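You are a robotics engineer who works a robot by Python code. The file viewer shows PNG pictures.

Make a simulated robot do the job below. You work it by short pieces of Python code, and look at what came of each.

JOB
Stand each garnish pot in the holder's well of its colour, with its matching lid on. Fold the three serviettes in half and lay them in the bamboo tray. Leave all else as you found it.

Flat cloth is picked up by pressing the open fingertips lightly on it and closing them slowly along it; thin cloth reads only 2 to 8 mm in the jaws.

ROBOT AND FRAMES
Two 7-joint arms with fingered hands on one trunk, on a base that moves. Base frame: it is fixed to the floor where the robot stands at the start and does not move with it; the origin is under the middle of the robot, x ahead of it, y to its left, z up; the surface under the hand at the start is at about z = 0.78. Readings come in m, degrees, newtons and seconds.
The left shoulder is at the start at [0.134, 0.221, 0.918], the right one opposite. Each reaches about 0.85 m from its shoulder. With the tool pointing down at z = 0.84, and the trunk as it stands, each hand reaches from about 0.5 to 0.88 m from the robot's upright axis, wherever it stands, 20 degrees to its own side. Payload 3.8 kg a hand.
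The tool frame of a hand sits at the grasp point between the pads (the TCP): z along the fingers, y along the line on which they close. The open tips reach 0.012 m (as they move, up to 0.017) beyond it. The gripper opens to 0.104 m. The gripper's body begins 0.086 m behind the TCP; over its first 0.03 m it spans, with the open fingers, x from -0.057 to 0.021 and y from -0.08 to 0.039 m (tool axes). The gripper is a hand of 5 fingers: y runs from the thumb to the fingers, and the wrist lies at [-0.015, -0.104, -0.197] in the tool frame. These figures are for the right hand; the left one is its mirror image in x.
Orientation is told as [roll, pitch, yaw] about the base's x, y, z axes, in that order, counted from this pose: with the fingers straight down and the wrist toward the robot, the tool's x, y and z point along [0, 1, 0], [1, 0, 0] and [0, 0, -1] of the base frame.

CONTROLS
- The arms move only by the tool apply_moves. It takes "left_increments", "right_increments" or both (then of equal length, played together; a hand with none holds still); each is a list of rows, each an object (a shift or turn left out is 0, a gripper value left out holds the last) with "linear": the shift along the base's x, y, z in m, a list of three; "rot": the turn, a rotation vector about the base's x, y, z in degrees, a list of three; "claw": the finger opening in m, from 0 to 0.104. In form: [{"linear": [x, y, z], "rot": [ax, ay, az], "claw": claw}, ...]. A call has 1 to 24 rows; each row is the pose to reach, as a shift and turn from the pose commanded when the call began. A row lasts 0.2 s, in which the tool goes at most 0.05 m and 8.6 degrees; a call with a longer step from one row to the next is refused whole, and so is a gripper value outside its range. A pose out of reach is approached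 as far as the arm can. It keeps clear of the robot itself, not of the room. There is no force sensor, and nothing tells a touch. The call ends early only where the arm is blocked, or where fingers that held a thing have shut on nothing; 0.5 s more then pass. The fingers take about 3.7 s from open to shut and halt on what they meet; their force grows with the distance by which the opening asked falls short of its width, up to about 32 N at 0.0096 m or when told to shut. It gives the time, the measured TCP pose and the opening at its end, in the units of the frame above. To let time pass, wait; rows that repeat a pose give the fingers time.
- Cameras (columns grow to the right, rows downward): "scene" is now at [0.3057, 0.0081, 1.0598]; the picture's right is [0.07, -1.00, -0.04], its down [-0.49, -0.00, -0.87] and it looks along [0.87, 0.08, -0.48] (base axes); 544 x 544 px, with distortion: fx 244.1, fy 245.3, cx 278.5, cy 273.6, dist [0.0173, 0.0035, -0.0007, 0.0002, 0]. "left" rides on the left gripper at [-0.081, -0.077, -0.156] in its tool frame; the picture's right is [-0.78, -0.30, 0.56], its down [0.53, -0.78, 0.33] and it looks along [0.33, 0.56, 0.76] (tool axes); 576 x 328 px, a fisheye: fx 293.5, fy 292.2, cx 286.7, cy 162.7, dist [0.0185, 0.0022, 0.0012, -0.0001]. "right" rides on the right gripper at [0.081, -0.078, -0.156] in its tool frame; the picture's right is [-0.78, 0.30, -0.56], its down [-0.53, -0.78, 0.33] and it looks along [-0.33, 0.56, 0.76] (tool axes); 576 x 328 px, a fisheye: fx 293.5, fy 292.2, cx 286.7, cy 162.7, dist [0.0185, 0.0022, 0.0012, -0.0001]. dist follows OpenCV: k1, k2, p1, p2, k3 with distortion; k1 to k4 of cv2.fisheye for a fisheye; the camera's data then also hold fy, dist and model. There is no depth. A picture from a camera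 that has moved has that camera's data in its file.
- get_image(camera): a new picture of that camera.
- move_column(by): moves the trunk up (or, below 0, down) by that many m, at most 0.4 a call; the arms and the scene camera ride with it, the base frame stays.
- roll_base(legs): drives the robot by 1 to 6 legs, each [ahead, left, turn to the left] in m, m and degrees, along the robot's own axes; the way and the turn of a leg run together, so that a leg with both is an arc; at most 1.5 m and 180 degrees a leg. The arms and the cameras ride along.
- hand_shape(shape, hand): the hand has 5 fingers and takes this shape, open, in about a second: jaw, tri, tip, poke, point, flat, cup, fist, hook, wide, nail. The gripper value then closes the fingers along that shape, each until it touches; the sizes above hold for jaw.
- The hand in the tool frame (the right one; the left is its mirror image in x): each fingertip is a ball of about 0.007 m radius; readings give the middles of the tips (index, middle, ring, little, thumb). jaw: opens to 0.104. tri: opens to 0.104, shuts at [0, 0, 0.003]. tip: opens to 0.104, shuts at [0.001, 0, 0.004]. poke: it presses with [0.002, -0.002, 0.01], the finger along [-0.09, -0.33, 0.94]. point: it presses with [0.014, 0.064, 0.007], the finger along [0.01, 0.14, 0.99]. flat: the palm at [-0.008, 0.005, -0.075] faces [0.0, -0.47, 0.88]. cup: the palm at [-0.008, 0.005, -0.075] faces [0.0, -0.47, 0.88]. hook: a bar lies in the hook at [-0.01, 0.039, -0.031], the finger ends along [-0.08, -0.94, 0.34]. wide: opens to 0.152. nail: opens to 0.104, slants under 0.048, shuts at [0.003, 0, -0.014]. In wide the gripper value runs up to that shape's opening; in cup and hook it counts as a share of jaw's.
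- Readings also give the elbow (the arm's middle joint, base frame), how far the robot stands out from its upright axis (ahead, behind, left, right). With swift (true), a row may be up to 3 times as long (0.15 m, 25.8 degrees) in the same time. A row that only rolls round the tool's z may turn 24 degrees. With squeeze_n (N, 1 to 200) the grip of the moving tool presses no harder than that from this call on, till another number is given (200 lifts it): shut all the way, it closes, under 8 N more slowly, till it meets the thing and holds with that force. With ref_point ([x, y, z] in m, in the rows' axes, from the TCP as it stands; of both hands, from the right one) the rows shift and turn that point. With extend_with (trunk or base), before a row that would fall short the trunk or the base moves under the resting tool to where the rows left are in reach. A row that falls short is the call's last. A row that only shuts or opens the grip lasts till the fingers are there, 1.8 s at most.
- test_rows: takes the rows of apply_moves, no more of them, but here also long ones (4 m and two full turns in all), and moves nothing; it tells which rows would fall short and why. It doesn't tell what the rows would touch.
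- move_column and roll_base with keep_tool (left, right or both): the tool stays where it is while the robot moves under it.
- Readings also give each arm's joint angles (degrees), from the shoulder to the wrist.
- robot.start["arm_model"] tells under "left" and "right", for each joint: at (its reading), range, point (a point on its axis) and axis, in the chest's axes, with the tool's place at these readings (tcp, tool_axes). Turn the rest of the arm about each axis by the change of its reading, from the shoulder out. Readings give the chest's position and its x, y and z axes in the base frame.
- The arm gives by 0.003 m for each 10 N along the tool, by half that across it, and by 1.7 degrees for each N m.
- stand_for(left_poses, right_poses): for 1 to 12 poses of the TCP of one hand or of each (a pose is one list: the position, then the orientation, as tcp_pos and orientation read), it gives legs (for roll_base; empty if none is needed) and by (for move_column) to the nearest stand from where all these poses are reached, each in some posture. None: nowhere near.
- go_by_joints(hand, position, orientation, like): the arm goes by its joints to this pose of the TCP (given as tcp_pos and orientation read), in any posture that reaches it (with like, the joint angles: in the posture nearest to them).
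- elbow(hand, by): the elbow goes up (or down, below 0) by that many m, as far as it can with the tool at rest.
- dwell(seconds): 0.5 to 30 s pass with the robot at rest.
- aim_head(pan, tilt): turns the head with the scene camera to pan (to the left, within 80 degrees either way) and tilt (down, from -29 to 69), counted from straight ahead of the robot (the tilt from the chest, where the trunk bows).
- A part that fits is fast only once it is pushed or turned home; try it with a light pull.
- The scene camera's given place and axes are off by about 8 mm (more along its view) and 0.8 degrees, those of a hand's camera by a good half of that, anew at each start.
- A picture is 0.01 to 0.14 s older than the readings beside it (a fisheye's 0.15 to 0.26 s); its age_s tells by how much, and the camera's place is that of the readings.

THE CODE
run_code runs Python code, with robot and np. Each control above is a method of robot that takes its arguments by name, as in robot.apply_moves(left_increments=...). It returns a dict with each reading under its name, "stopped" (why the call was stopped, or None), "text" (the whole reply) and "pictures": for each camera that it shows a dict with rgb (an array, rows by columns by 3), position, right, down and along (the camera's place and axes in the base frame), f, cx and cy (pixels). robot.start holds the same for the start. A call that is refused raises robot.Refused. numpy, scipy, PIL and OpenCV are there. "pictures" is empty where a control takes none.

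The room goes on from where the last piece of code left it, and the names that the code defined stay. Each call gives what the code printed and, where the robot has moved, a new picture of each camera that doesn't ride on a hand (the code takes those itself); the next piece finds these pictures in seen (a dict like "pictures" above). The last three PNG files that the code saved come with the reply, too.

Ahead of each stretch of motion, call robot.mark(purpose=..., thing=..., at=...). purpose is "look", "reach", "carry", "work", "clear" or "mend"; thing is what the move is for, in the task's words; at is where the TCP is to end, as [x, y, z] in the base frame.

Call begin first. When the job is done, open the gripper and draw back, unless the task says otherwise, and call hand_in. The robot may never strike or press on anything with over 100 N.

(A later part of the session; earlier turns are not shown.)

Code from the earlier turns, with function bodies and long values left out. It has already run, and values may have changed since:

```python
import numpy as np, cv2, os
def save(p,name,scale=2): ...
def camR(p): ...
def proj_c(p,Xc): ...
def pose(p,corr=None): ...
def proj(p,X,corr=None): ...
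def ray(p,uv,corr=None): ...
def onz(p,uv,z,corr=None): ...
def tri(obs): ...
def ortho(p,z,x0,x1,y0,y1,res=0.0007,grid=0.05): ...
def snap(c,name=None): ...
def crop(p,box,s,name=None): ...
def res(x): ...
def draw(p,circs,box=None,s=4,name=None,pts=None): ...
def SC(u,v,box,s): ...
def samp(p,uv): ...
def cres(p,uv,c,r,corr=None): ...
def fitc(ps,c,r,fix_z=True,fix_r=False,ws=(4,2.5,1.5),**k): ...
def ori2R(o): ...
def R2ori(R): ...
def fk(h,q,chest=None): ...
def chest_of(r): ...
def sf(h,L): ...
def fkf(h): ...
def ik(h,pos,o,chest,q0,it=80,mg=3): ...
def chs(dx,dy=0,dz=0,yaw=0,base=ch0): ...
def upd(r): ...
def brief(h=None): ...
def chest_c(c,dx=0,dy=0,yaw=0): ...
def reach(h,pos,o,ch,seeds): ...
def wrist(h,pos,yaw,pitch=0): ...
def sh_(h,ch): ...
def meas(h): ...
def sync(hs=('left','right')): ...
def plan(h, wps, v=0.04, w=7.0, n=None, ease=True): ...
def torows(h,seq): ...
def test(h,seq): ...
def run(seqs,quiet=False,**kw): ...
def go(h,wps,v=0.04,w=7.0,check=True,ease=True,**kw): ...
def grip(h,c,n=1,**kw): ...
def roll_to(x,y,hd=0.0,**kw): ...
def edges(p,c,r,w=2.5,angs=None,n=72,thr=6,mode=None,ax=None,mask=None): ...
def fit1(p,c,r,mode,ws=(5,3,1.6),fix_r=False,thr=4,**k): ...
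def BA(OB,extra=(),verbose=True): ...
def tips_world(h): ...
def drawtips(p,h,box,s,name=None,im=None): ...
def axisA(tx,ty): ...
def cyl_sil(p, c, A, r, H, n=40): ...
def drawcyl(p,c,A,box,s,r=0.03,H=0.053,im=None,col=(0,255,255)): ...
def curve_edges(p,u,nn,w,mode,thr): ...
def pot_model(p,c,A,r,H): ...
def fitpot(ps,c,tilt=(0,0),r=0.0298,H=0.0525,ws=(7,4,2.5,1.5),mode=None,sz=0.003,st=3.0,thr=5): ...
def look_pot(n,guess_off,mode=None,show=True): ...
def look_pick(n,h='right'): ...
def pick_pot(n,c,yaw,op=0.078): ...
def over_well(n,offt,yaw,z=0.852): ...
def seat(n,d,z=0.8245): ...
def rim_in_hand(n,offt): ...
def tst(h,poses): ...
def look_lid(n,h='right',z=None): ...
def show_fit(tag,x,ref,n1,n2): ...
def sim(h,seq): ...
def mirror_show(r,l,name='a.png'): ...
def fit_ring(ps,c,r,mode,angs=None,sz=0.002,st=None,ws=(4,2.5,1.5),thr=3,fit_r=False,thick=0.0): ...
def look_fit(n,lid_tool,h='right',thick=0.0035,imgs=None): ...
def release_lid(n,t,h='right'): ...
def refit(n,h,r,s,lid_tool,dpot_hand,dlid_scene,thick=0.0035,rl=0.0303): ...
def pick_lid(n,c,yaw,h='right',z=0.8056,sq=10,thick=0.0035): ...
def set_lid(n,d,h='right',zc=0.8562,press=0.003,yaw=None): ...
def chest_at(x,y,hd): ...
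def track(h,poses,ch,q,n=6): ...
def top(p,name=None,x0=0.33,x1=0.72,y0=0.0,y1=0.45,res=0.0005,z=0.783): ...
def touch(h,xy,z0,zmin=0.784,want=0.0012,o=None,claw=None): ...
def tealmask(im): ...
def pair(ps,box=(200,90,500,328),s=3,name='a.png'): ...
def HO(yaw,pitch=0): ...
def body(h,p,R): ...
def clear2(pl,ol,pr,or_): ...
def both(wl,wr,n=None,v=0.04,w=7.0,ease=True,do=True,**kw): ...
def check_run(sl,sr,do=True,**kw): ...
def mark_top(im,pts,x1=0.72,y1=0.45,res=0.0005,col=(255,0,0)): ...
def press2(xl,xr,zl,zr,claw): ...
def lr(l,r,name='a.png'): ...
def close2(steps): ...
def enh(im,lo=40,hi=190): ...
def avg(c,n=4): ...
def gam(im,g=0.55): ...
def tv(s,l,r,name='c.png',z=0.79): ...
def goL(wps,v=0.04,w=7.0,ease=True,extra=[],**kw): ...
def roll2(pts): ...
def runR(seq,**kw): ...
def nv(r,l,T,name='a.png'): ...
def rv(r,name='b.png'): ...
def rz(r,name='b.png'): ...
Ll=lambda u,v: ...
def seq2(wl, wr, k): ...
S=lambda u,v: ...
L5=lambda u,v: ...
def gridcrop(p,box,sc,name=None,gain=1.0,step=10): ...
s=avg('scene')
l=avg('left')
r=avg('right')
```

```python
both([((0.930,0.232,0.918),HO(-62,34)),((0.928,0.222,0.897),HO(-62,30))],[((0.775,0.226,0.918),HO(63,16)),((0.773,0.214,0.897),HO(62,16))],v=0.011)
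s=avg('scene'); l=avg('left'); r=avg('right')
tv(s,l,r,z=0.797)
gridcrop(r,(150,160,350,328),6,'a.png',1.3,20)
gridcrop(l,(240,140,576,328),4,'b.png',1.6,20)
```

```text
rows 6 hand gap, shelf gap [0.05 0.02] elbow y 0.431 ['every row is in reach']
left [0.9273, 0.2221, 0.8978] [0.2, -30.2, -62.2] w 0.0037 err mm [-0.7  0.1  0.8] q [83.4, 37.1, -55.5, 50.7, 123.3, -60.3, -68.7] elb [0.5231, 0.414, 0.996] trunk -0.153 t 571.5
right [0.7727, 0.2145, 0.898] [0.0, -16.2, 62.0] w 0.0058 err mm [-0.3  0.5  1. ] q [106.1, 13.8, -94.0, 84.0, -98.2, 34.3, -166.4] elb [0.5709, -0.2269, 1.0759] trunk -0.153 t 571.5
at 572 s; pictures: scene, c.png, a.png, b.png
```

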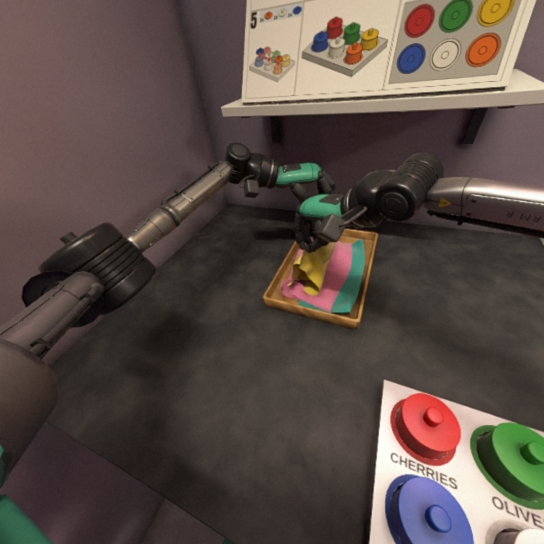

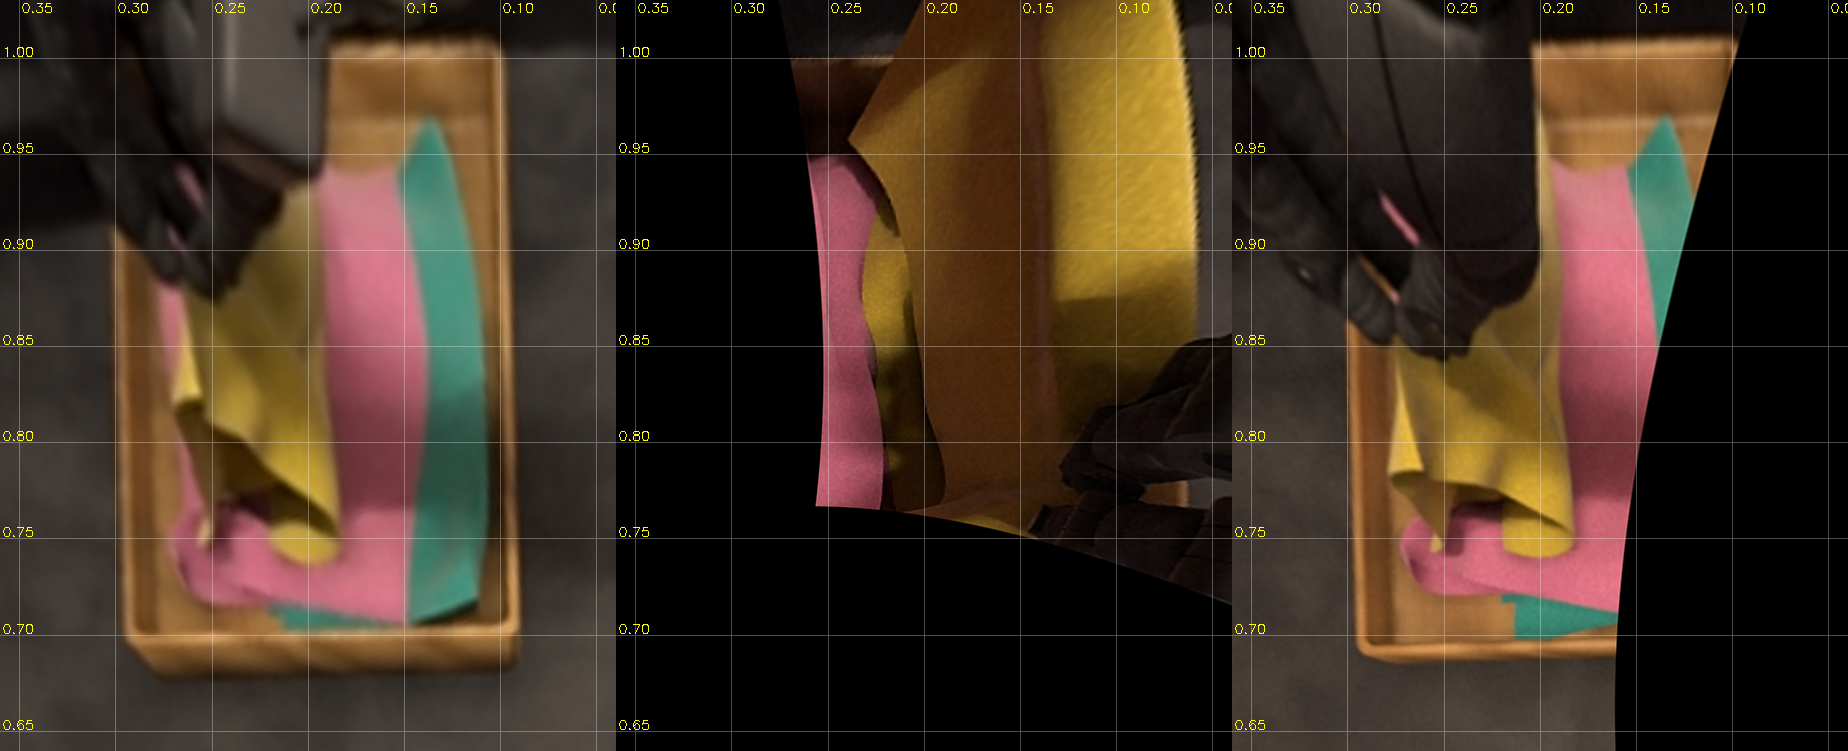

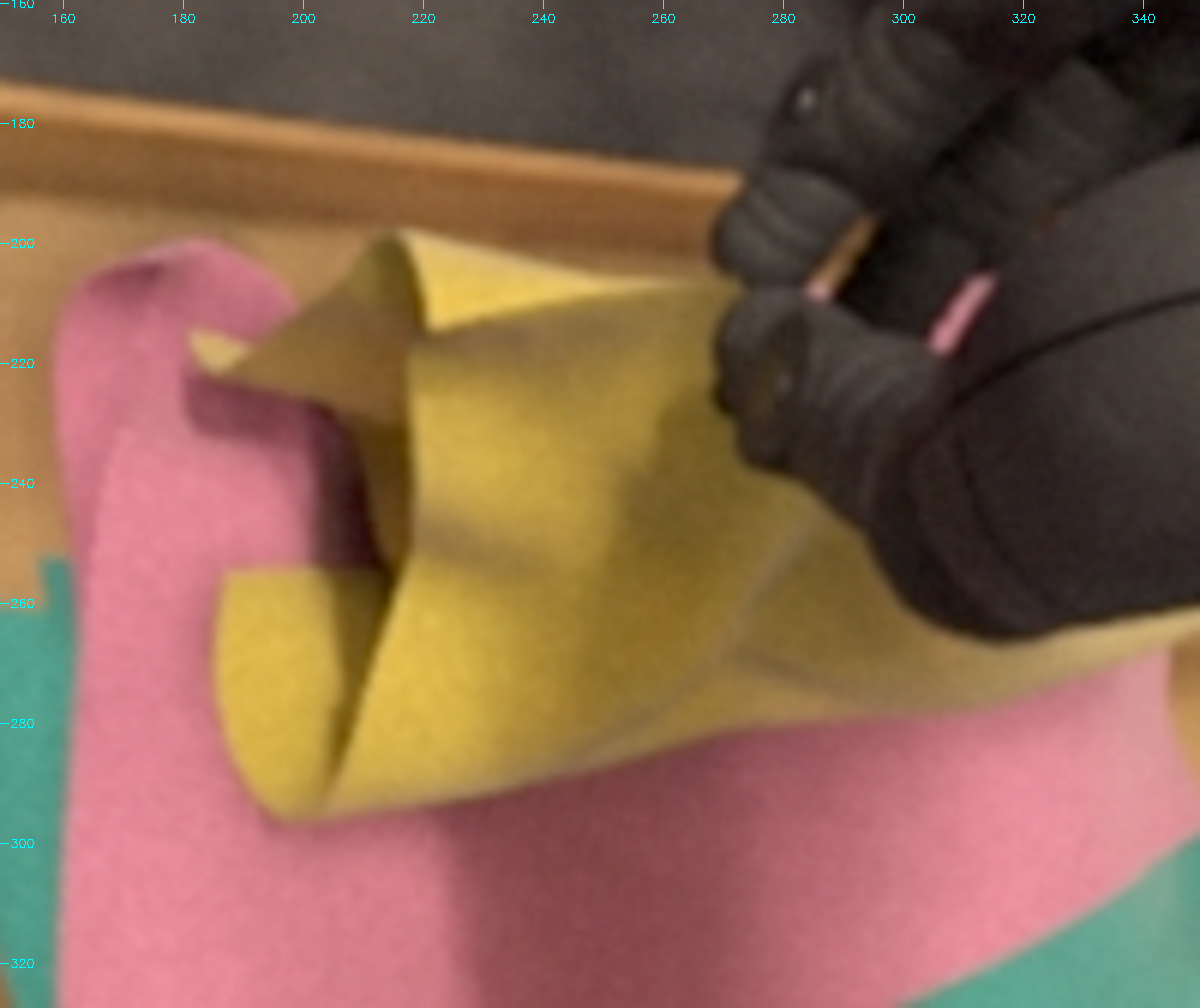

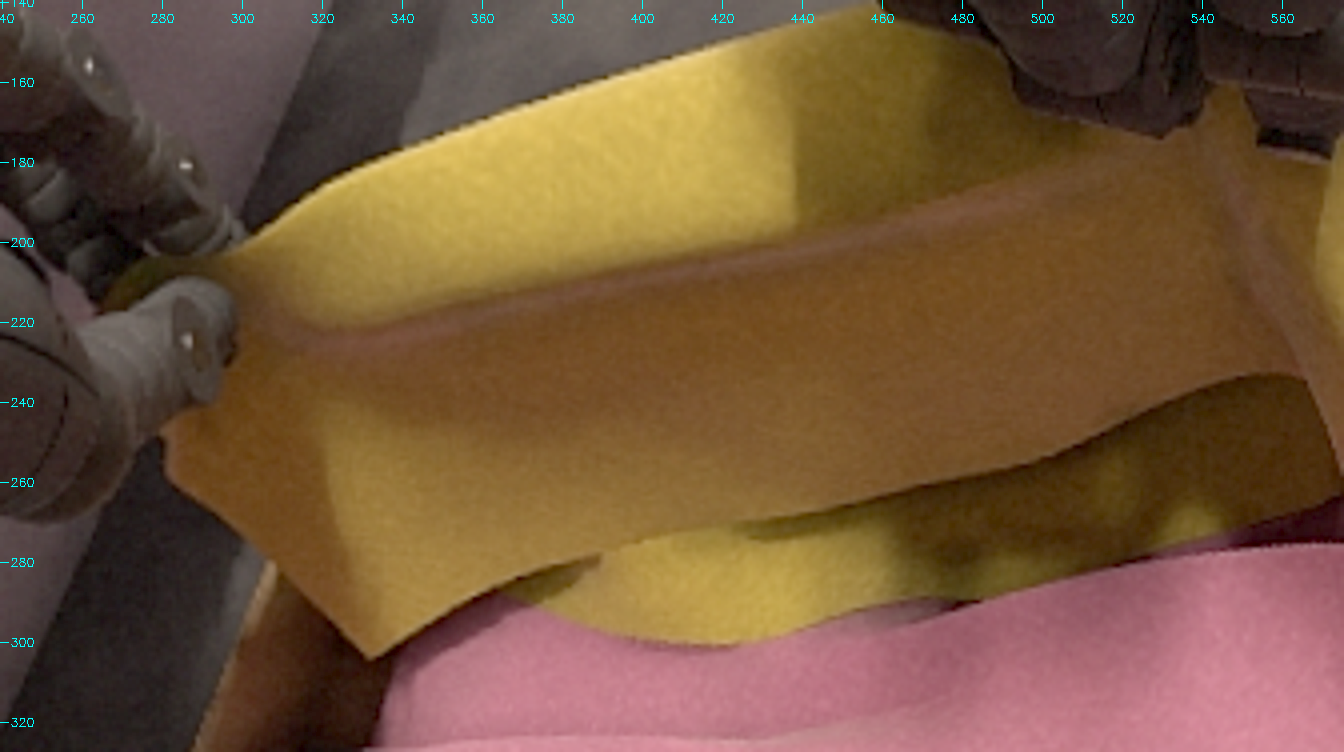

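```python
r=avg('right',8); s=avg('scene',8)
gridcrop(r,(290,200,420,310),9,'a.png',1.5,10)
gridcrop(s,(280,205,370,305),11,'b.png',1.4,10)
gridcrop(l,(290,250,400,328),10,'c.png',2.2,10)
for P in [(0.96,0.22,0.795),(0.97,0.2,0.795),(0.97,0.18,0.79)]: print(P,proj(r,np.array([P])),proj(s,np.array([P])),proj(l,np.array([P])))
```

```text
(0.96, 0.22, 0.795) [[342.9674 249.2583]] [[328.6765 235.9819]] [[336.6546 284.5495]]
(0.97, 0.2, 0.795) [[352.0696 262.5341]] [[336.8026 235.0952]] [[335.0709 266.0462]]
(0.97, 0.18, 0.79) [[353.8686 277.5861]] [[343.9524 237.7484]] [[343.8863 251.3759]]
at 572 s; pictures: a.png, b.png, c.png
```

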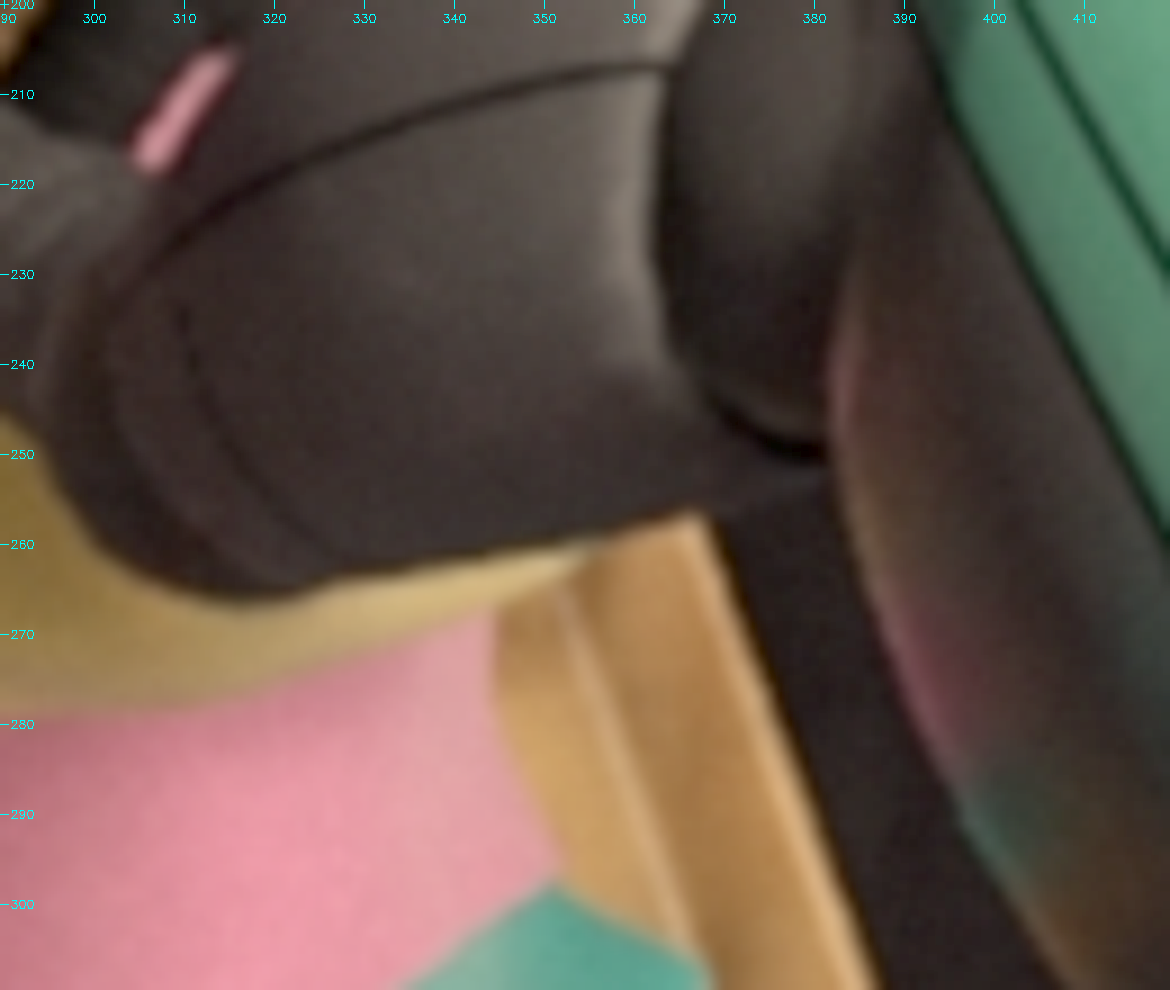

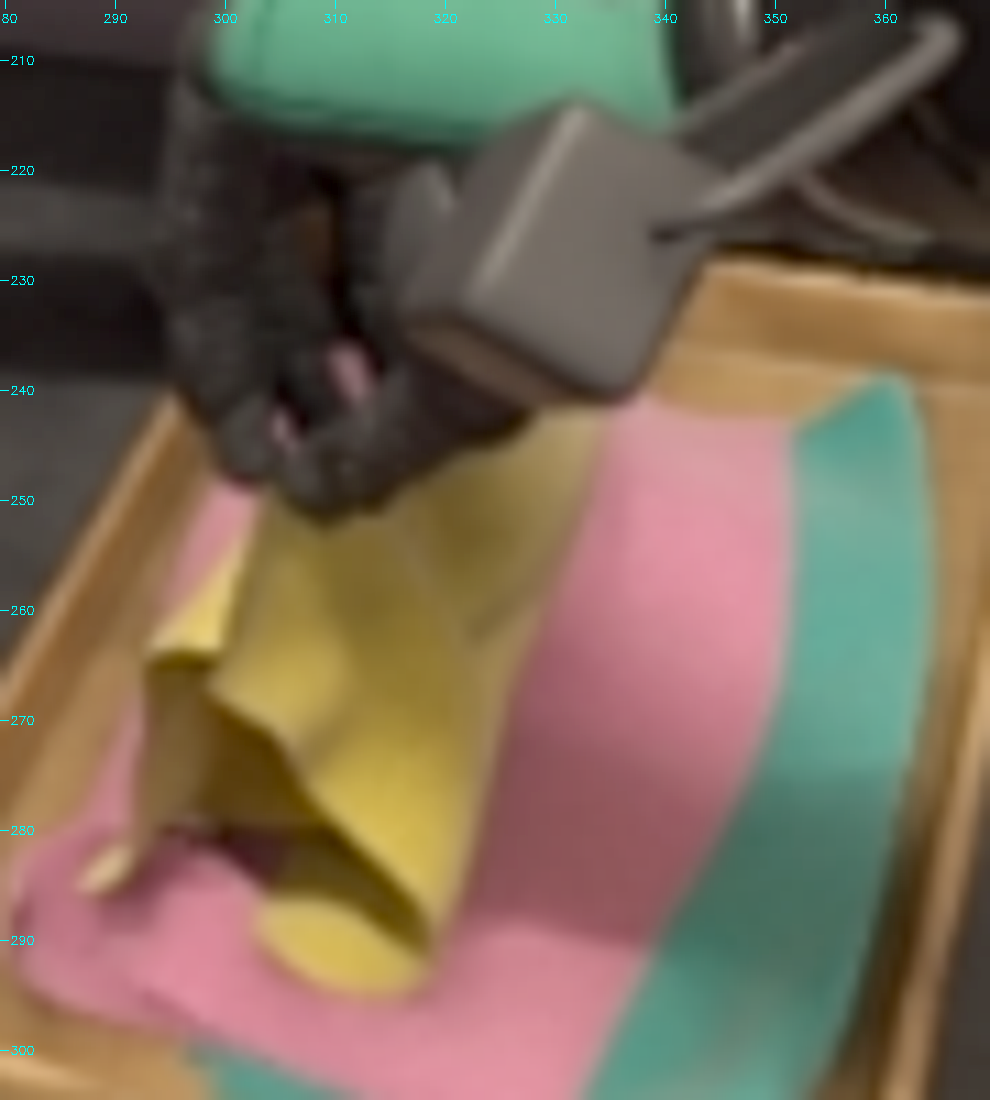

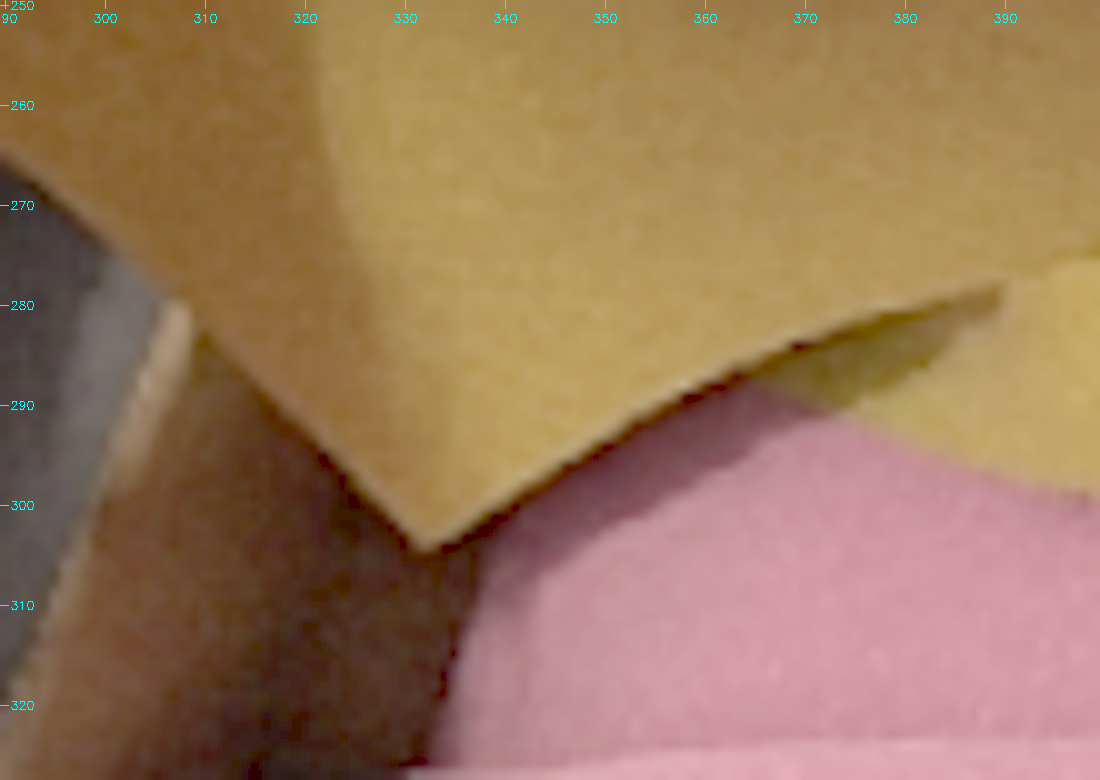

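```python
both([((0.923,0.230,0.890),HO(-62,29)),((0.920,0.210,0.868),HO(-62,24))],[((0.768,0.224,0.893),HO(62,16)),((0.765,0.200,0.868),HO(62,16))],v=0.010)
s=avg('scene'); l=avg('left'); r=avg('right')
tv(s,l,r,z=0.797)
gridcrop(r,(150,160,350,328),6,'a.png',1.3,20)
gridcrop(l,(240,140,576,328),4,'b.png',1.6,20)
```

```text
rows 6 hand gap, shelf gap [0.046 0.03 ] elbow y 0.429 ['every row is in reach']
left [0.9191, 0.2106, 0.8683] [0.1, -24.2, -62.1] w 0.0037 err mm [-0.9  0.6  0.3] q [83.1, 37.0, -58.8, 53.6, 118.1, -58.8, -64.2] elb [0.523, 0.4119, 0.9933] trunk -0.153 t 573.5
right [0.7646, 0.2005, 0.8689] [0.0, -16.2, 62.0] w 0.0058 err mm [-0.4  0.5  0.9] q [104.0, 16.7, -96.2, 87.8, -102.8, 31.7, -163.4] elb [0.5689, -0.242, 1.0641] trunk -0.153 t 573.5
at 574 s; pictures: scene, c.png, a.png, b.png
```

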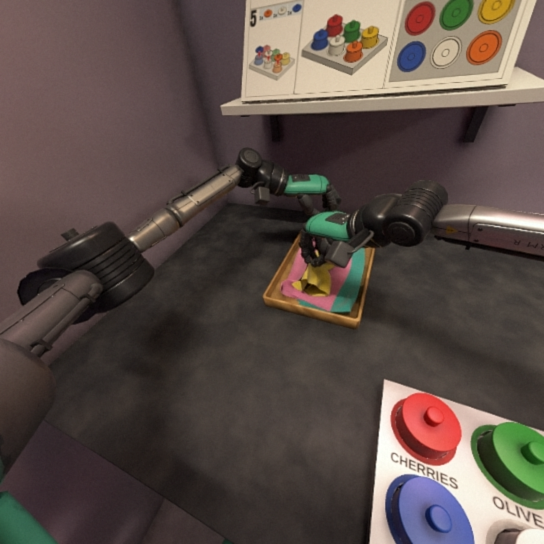

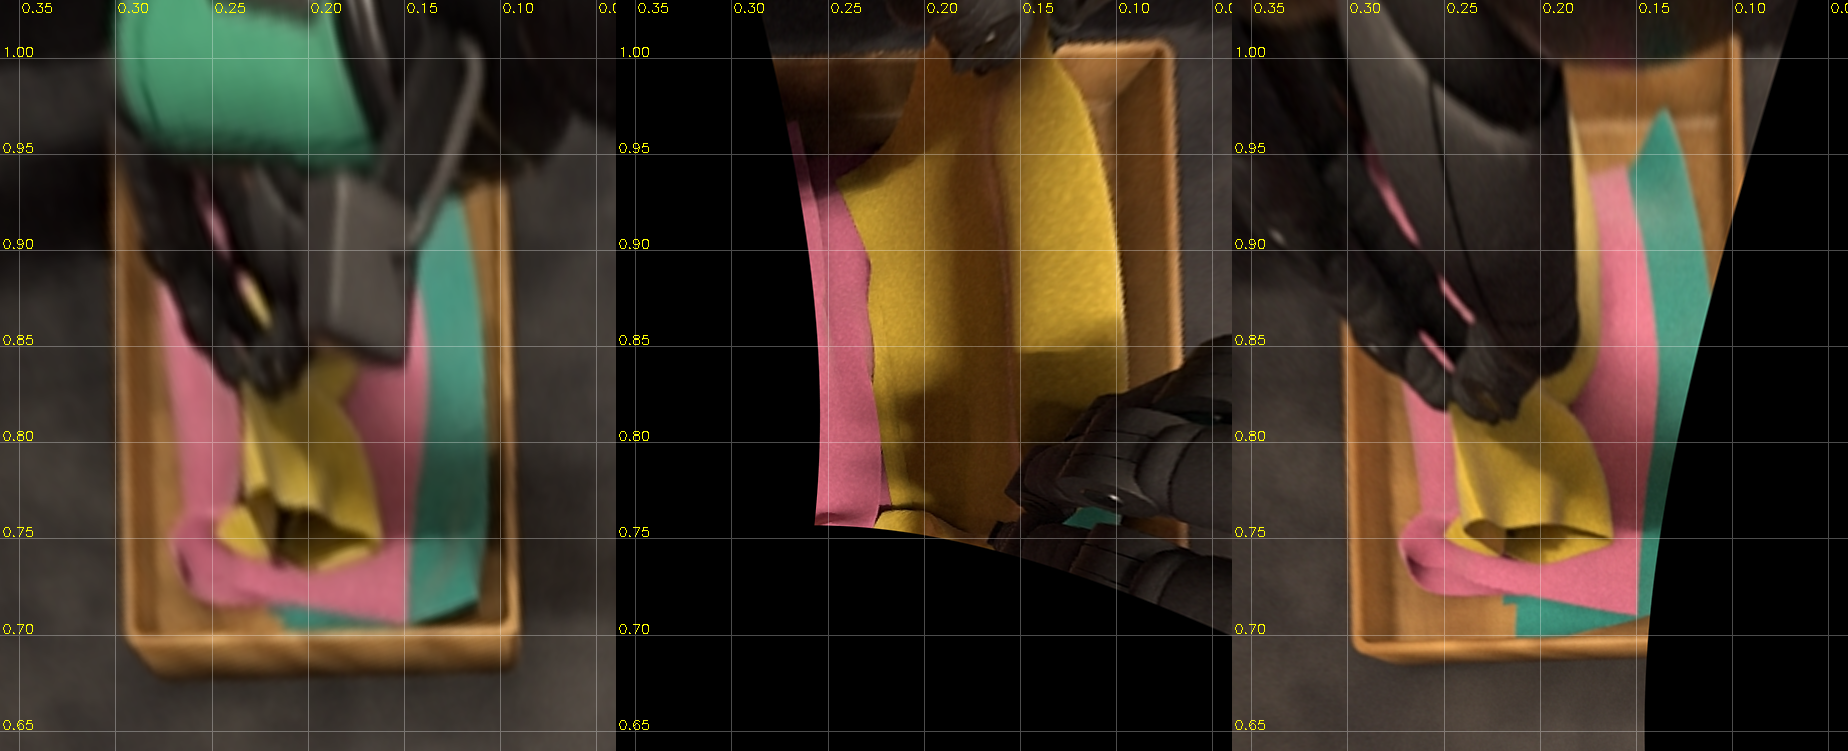

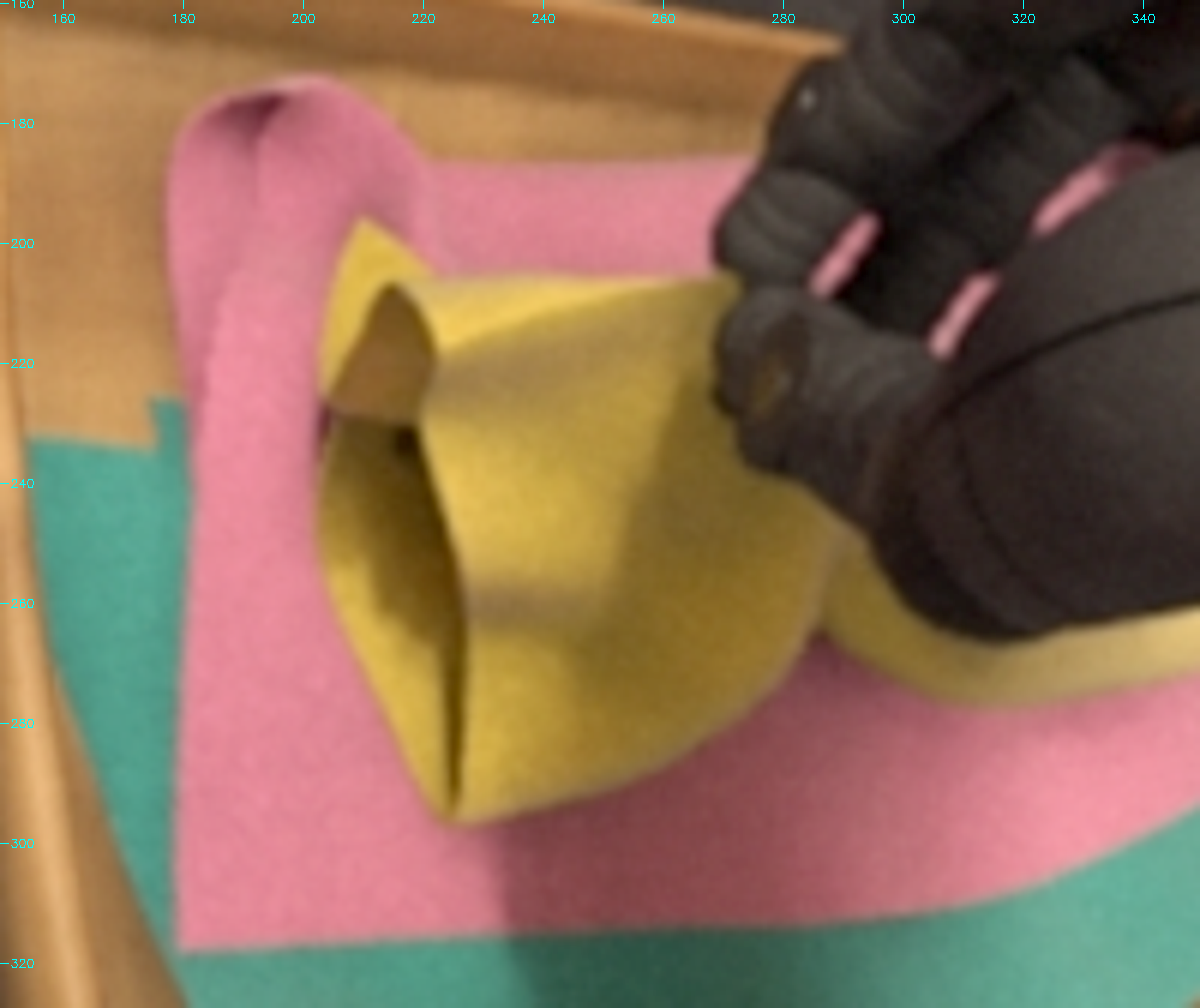

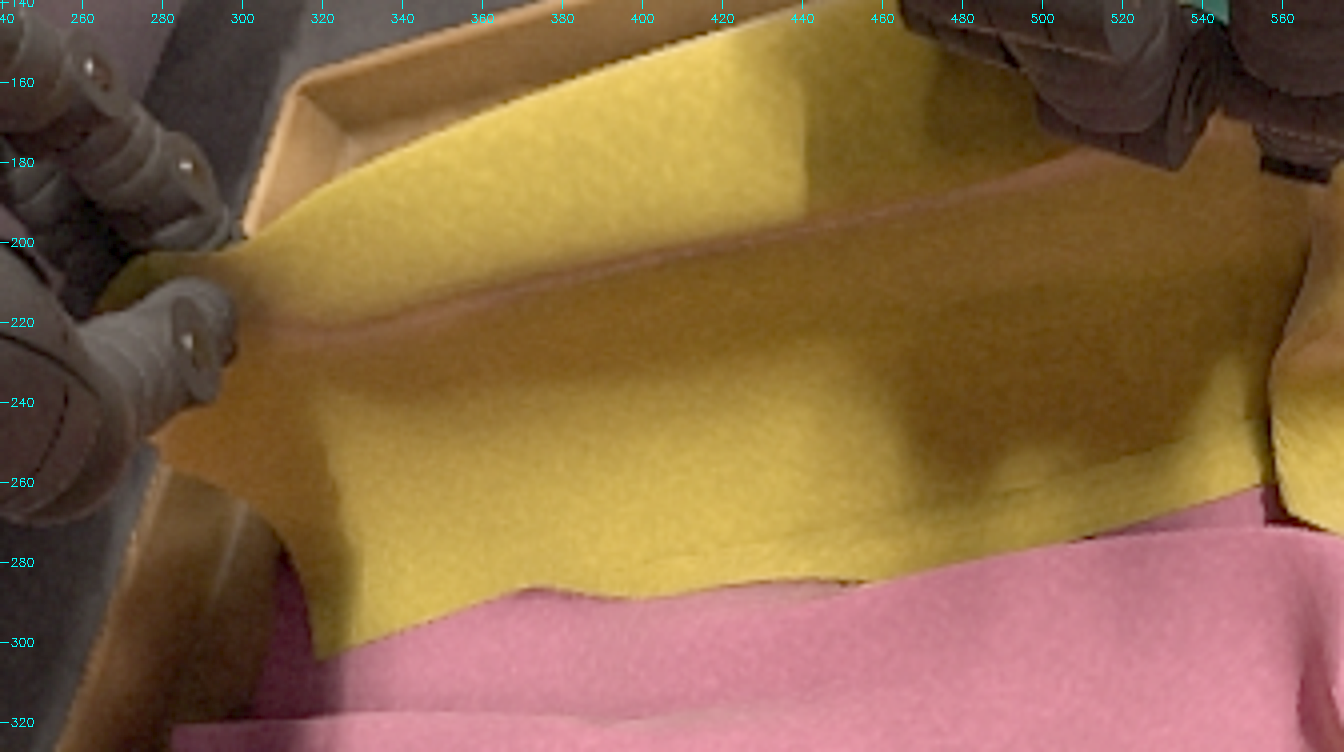

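```python
both([((0.927,0.168,0.845),HO(-63,20))],[((0.772,0.160,0.847),HO(61,16))],v=0.010)
s=avg('scene'); l=avg('left'); r=avg('right')
tv(s,l,r,z=0.797)
gridcrop(r,(150,130,350,328),6,'a.png',1.3,20)
gridcrop(l,(240,140,576,328),4,'b.png',1.6,20)
```

```text
rows 6 hand gap, shelf gap [0.043 0.037] elbow y 0.418 ['every row is in reach']
left [0.9263, 0.1684, 0.8461] [0.2, -20.3, -62.9] w 0.0037 err mm [-0.7  0.4  1.1] q [85.8, 31.3, -64.6, 50.4, 115.9, -56.2, -61.7] elb [0.5398, 0.3849, 0.995] trunk -0.153 t 575.5
right [0.772, 0.1596, 0.8477] [0.0, -16.2, 61.0] w 0.0058 err mm [ 0.  -0.4  0.7] q [102.3, 23.2, -97.2, 91.5, -103.2, 29.8, -165.7] elb [0.5611, -0.274, 1.0542] trunk -0.153 t 575.5
at 576 s; pictures: scene, c.png, a.png, b.png
```

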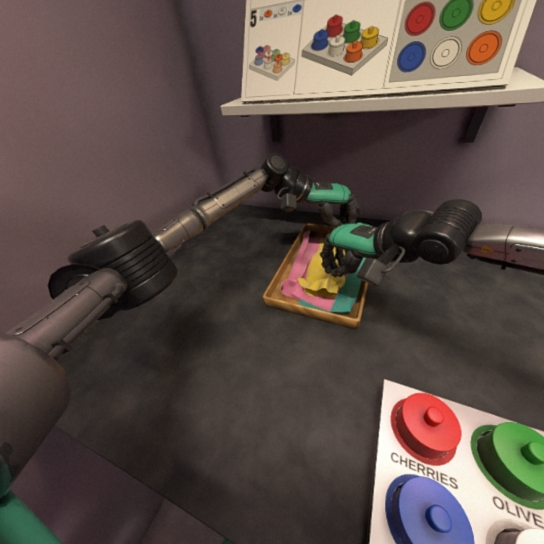

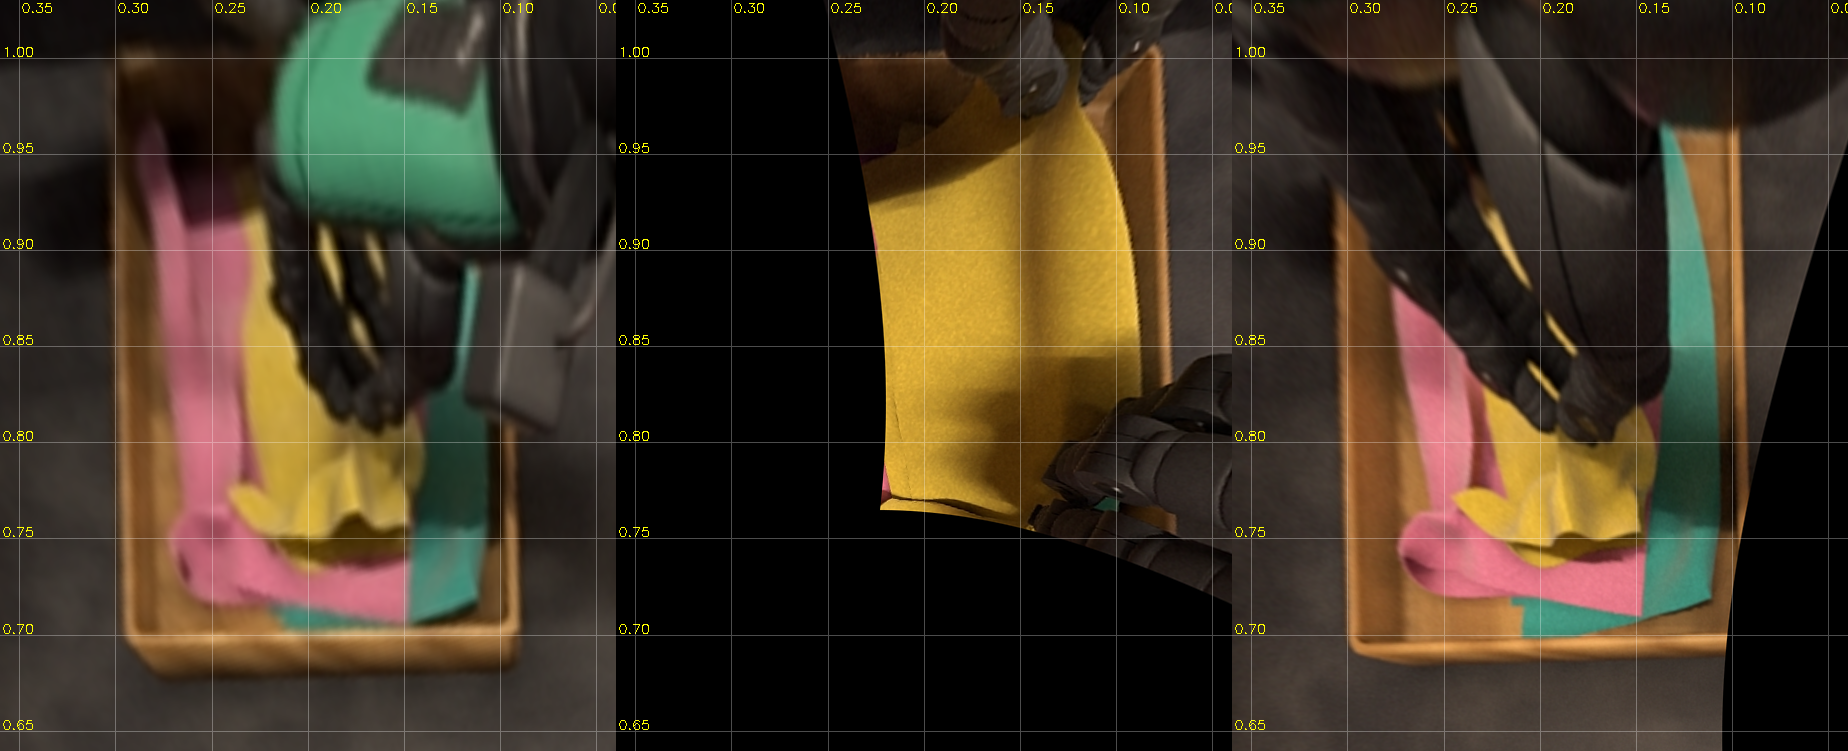

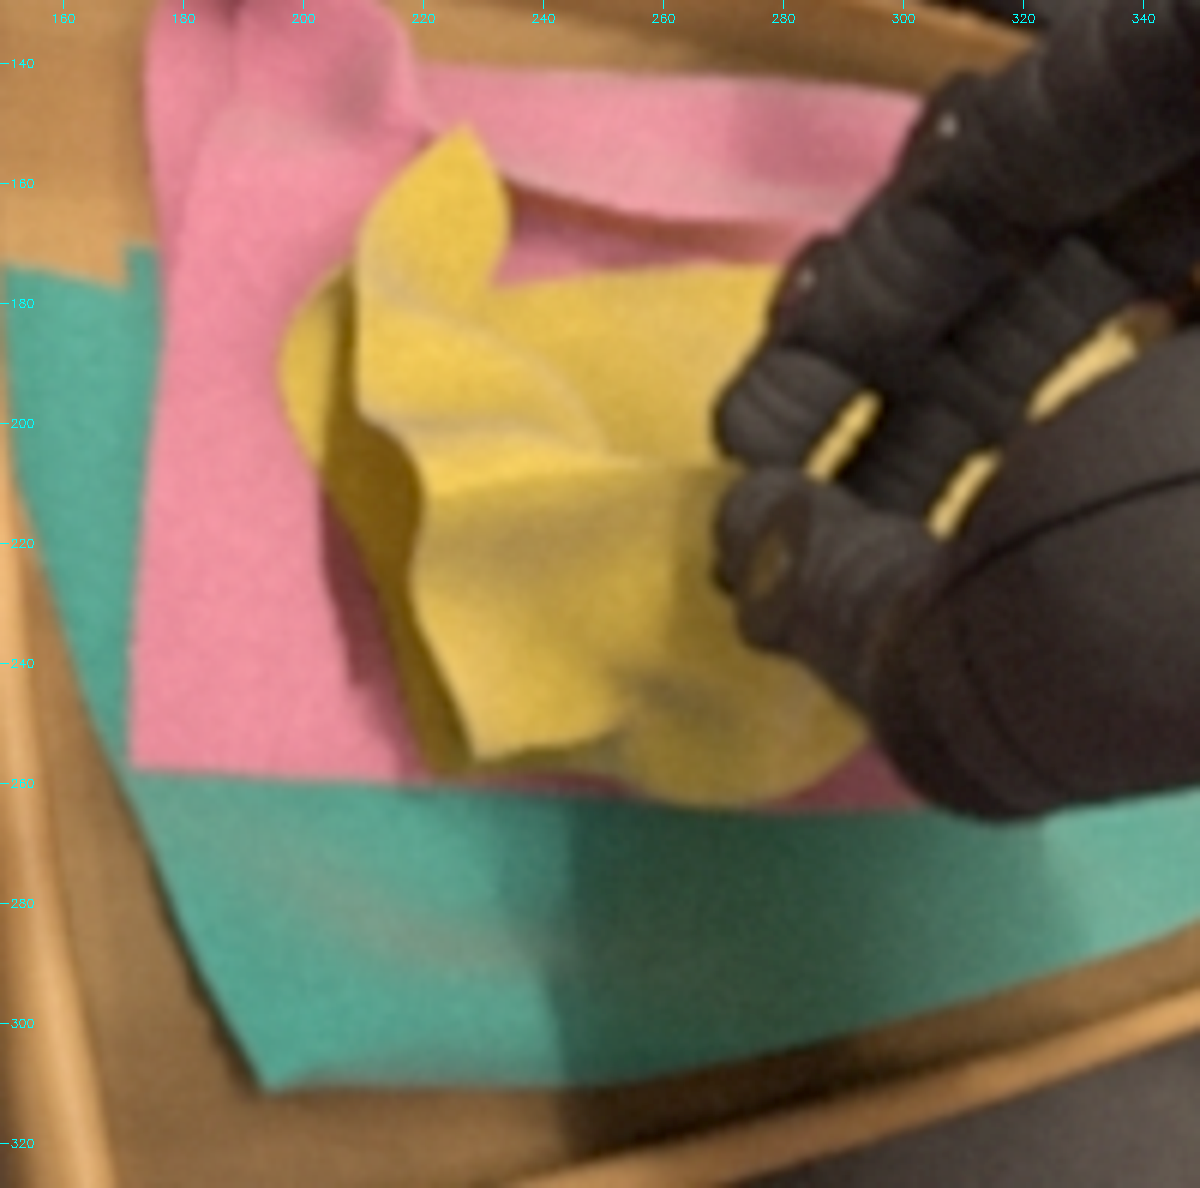

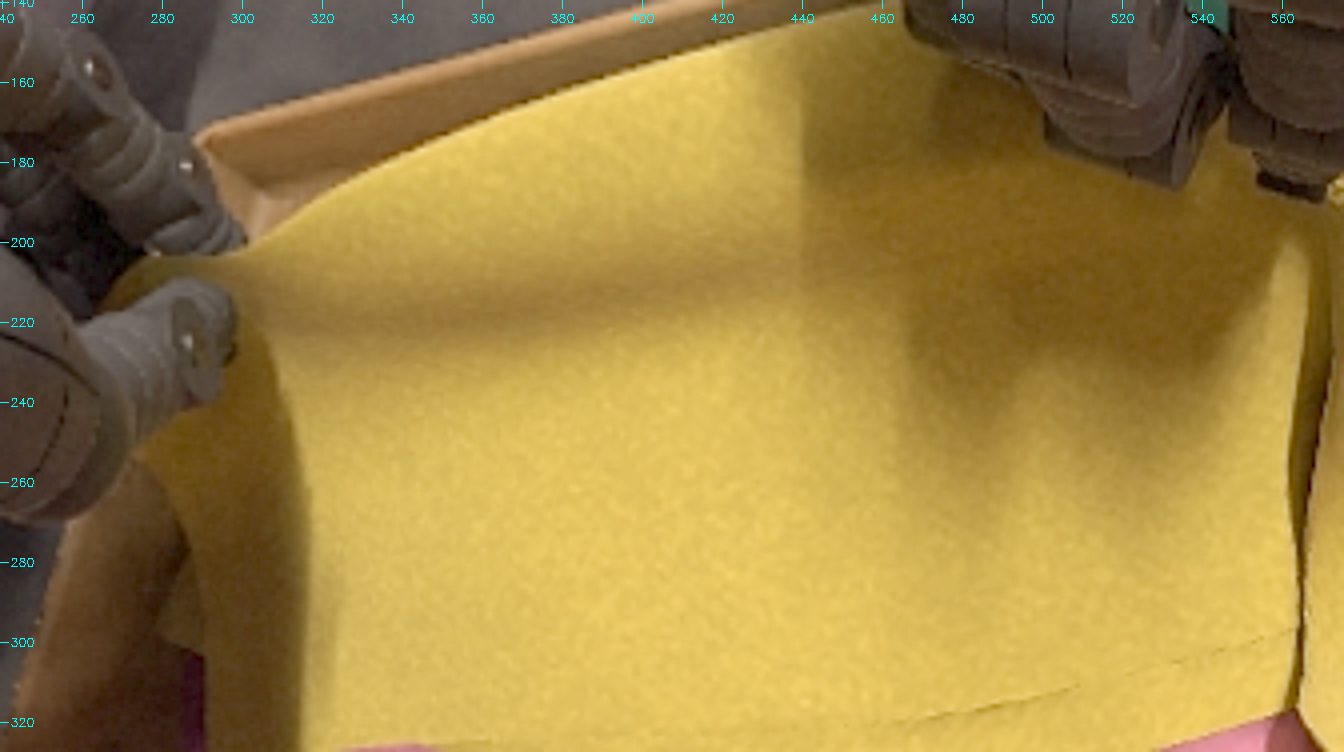

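```python
robot.mark(purpose='carry',thing='yellow serviette',at=[0.77,0.135,0.82])
both([((0.927,0.143,0.821),HO(-66,14))],[((0.771,0.135,0.821),HO(62,16))],v=0.010)
s=avg('scene'); l=avg('left'); r=avg('right')
tv(s,l,r,z=0.797)
gridcrop(r,(150,100,350,310),5.5,'a.png',1.3,20)
gridcrop(l,(240,140,576,328),4,'b.png',1.6,20)
```

```text
rows 5 hand gap, shelf gap [0.044 0.04 ] elbow y 0.385 ['every row is in reach']
left [0.9264, 0.1436, 0.8214] [0.2, -14.2, -66.1] w 0.0037 err mm [-0.6  0.6  0.4] q [88.0, 23.9, -67.5, 42.3, 112.3, -59.6, -62.7] elb [0.5559, 0.35, 1.0001] trunk -0.153 t 577.1
right [0.7708, 0.1355, 0.8215] [-0.1, -16.2, 62.0] w 0.0058 err mm [-0.2  0.5  0.5] q [99.8, 26.9, -98.5, 92.9, -101.7, 27.0, -170.8] elb [0.5529, -0.292, 1.042] trunk -0.153 t 577.1
at 577 s; pictures: scene, c.png, a.png, b.png
```

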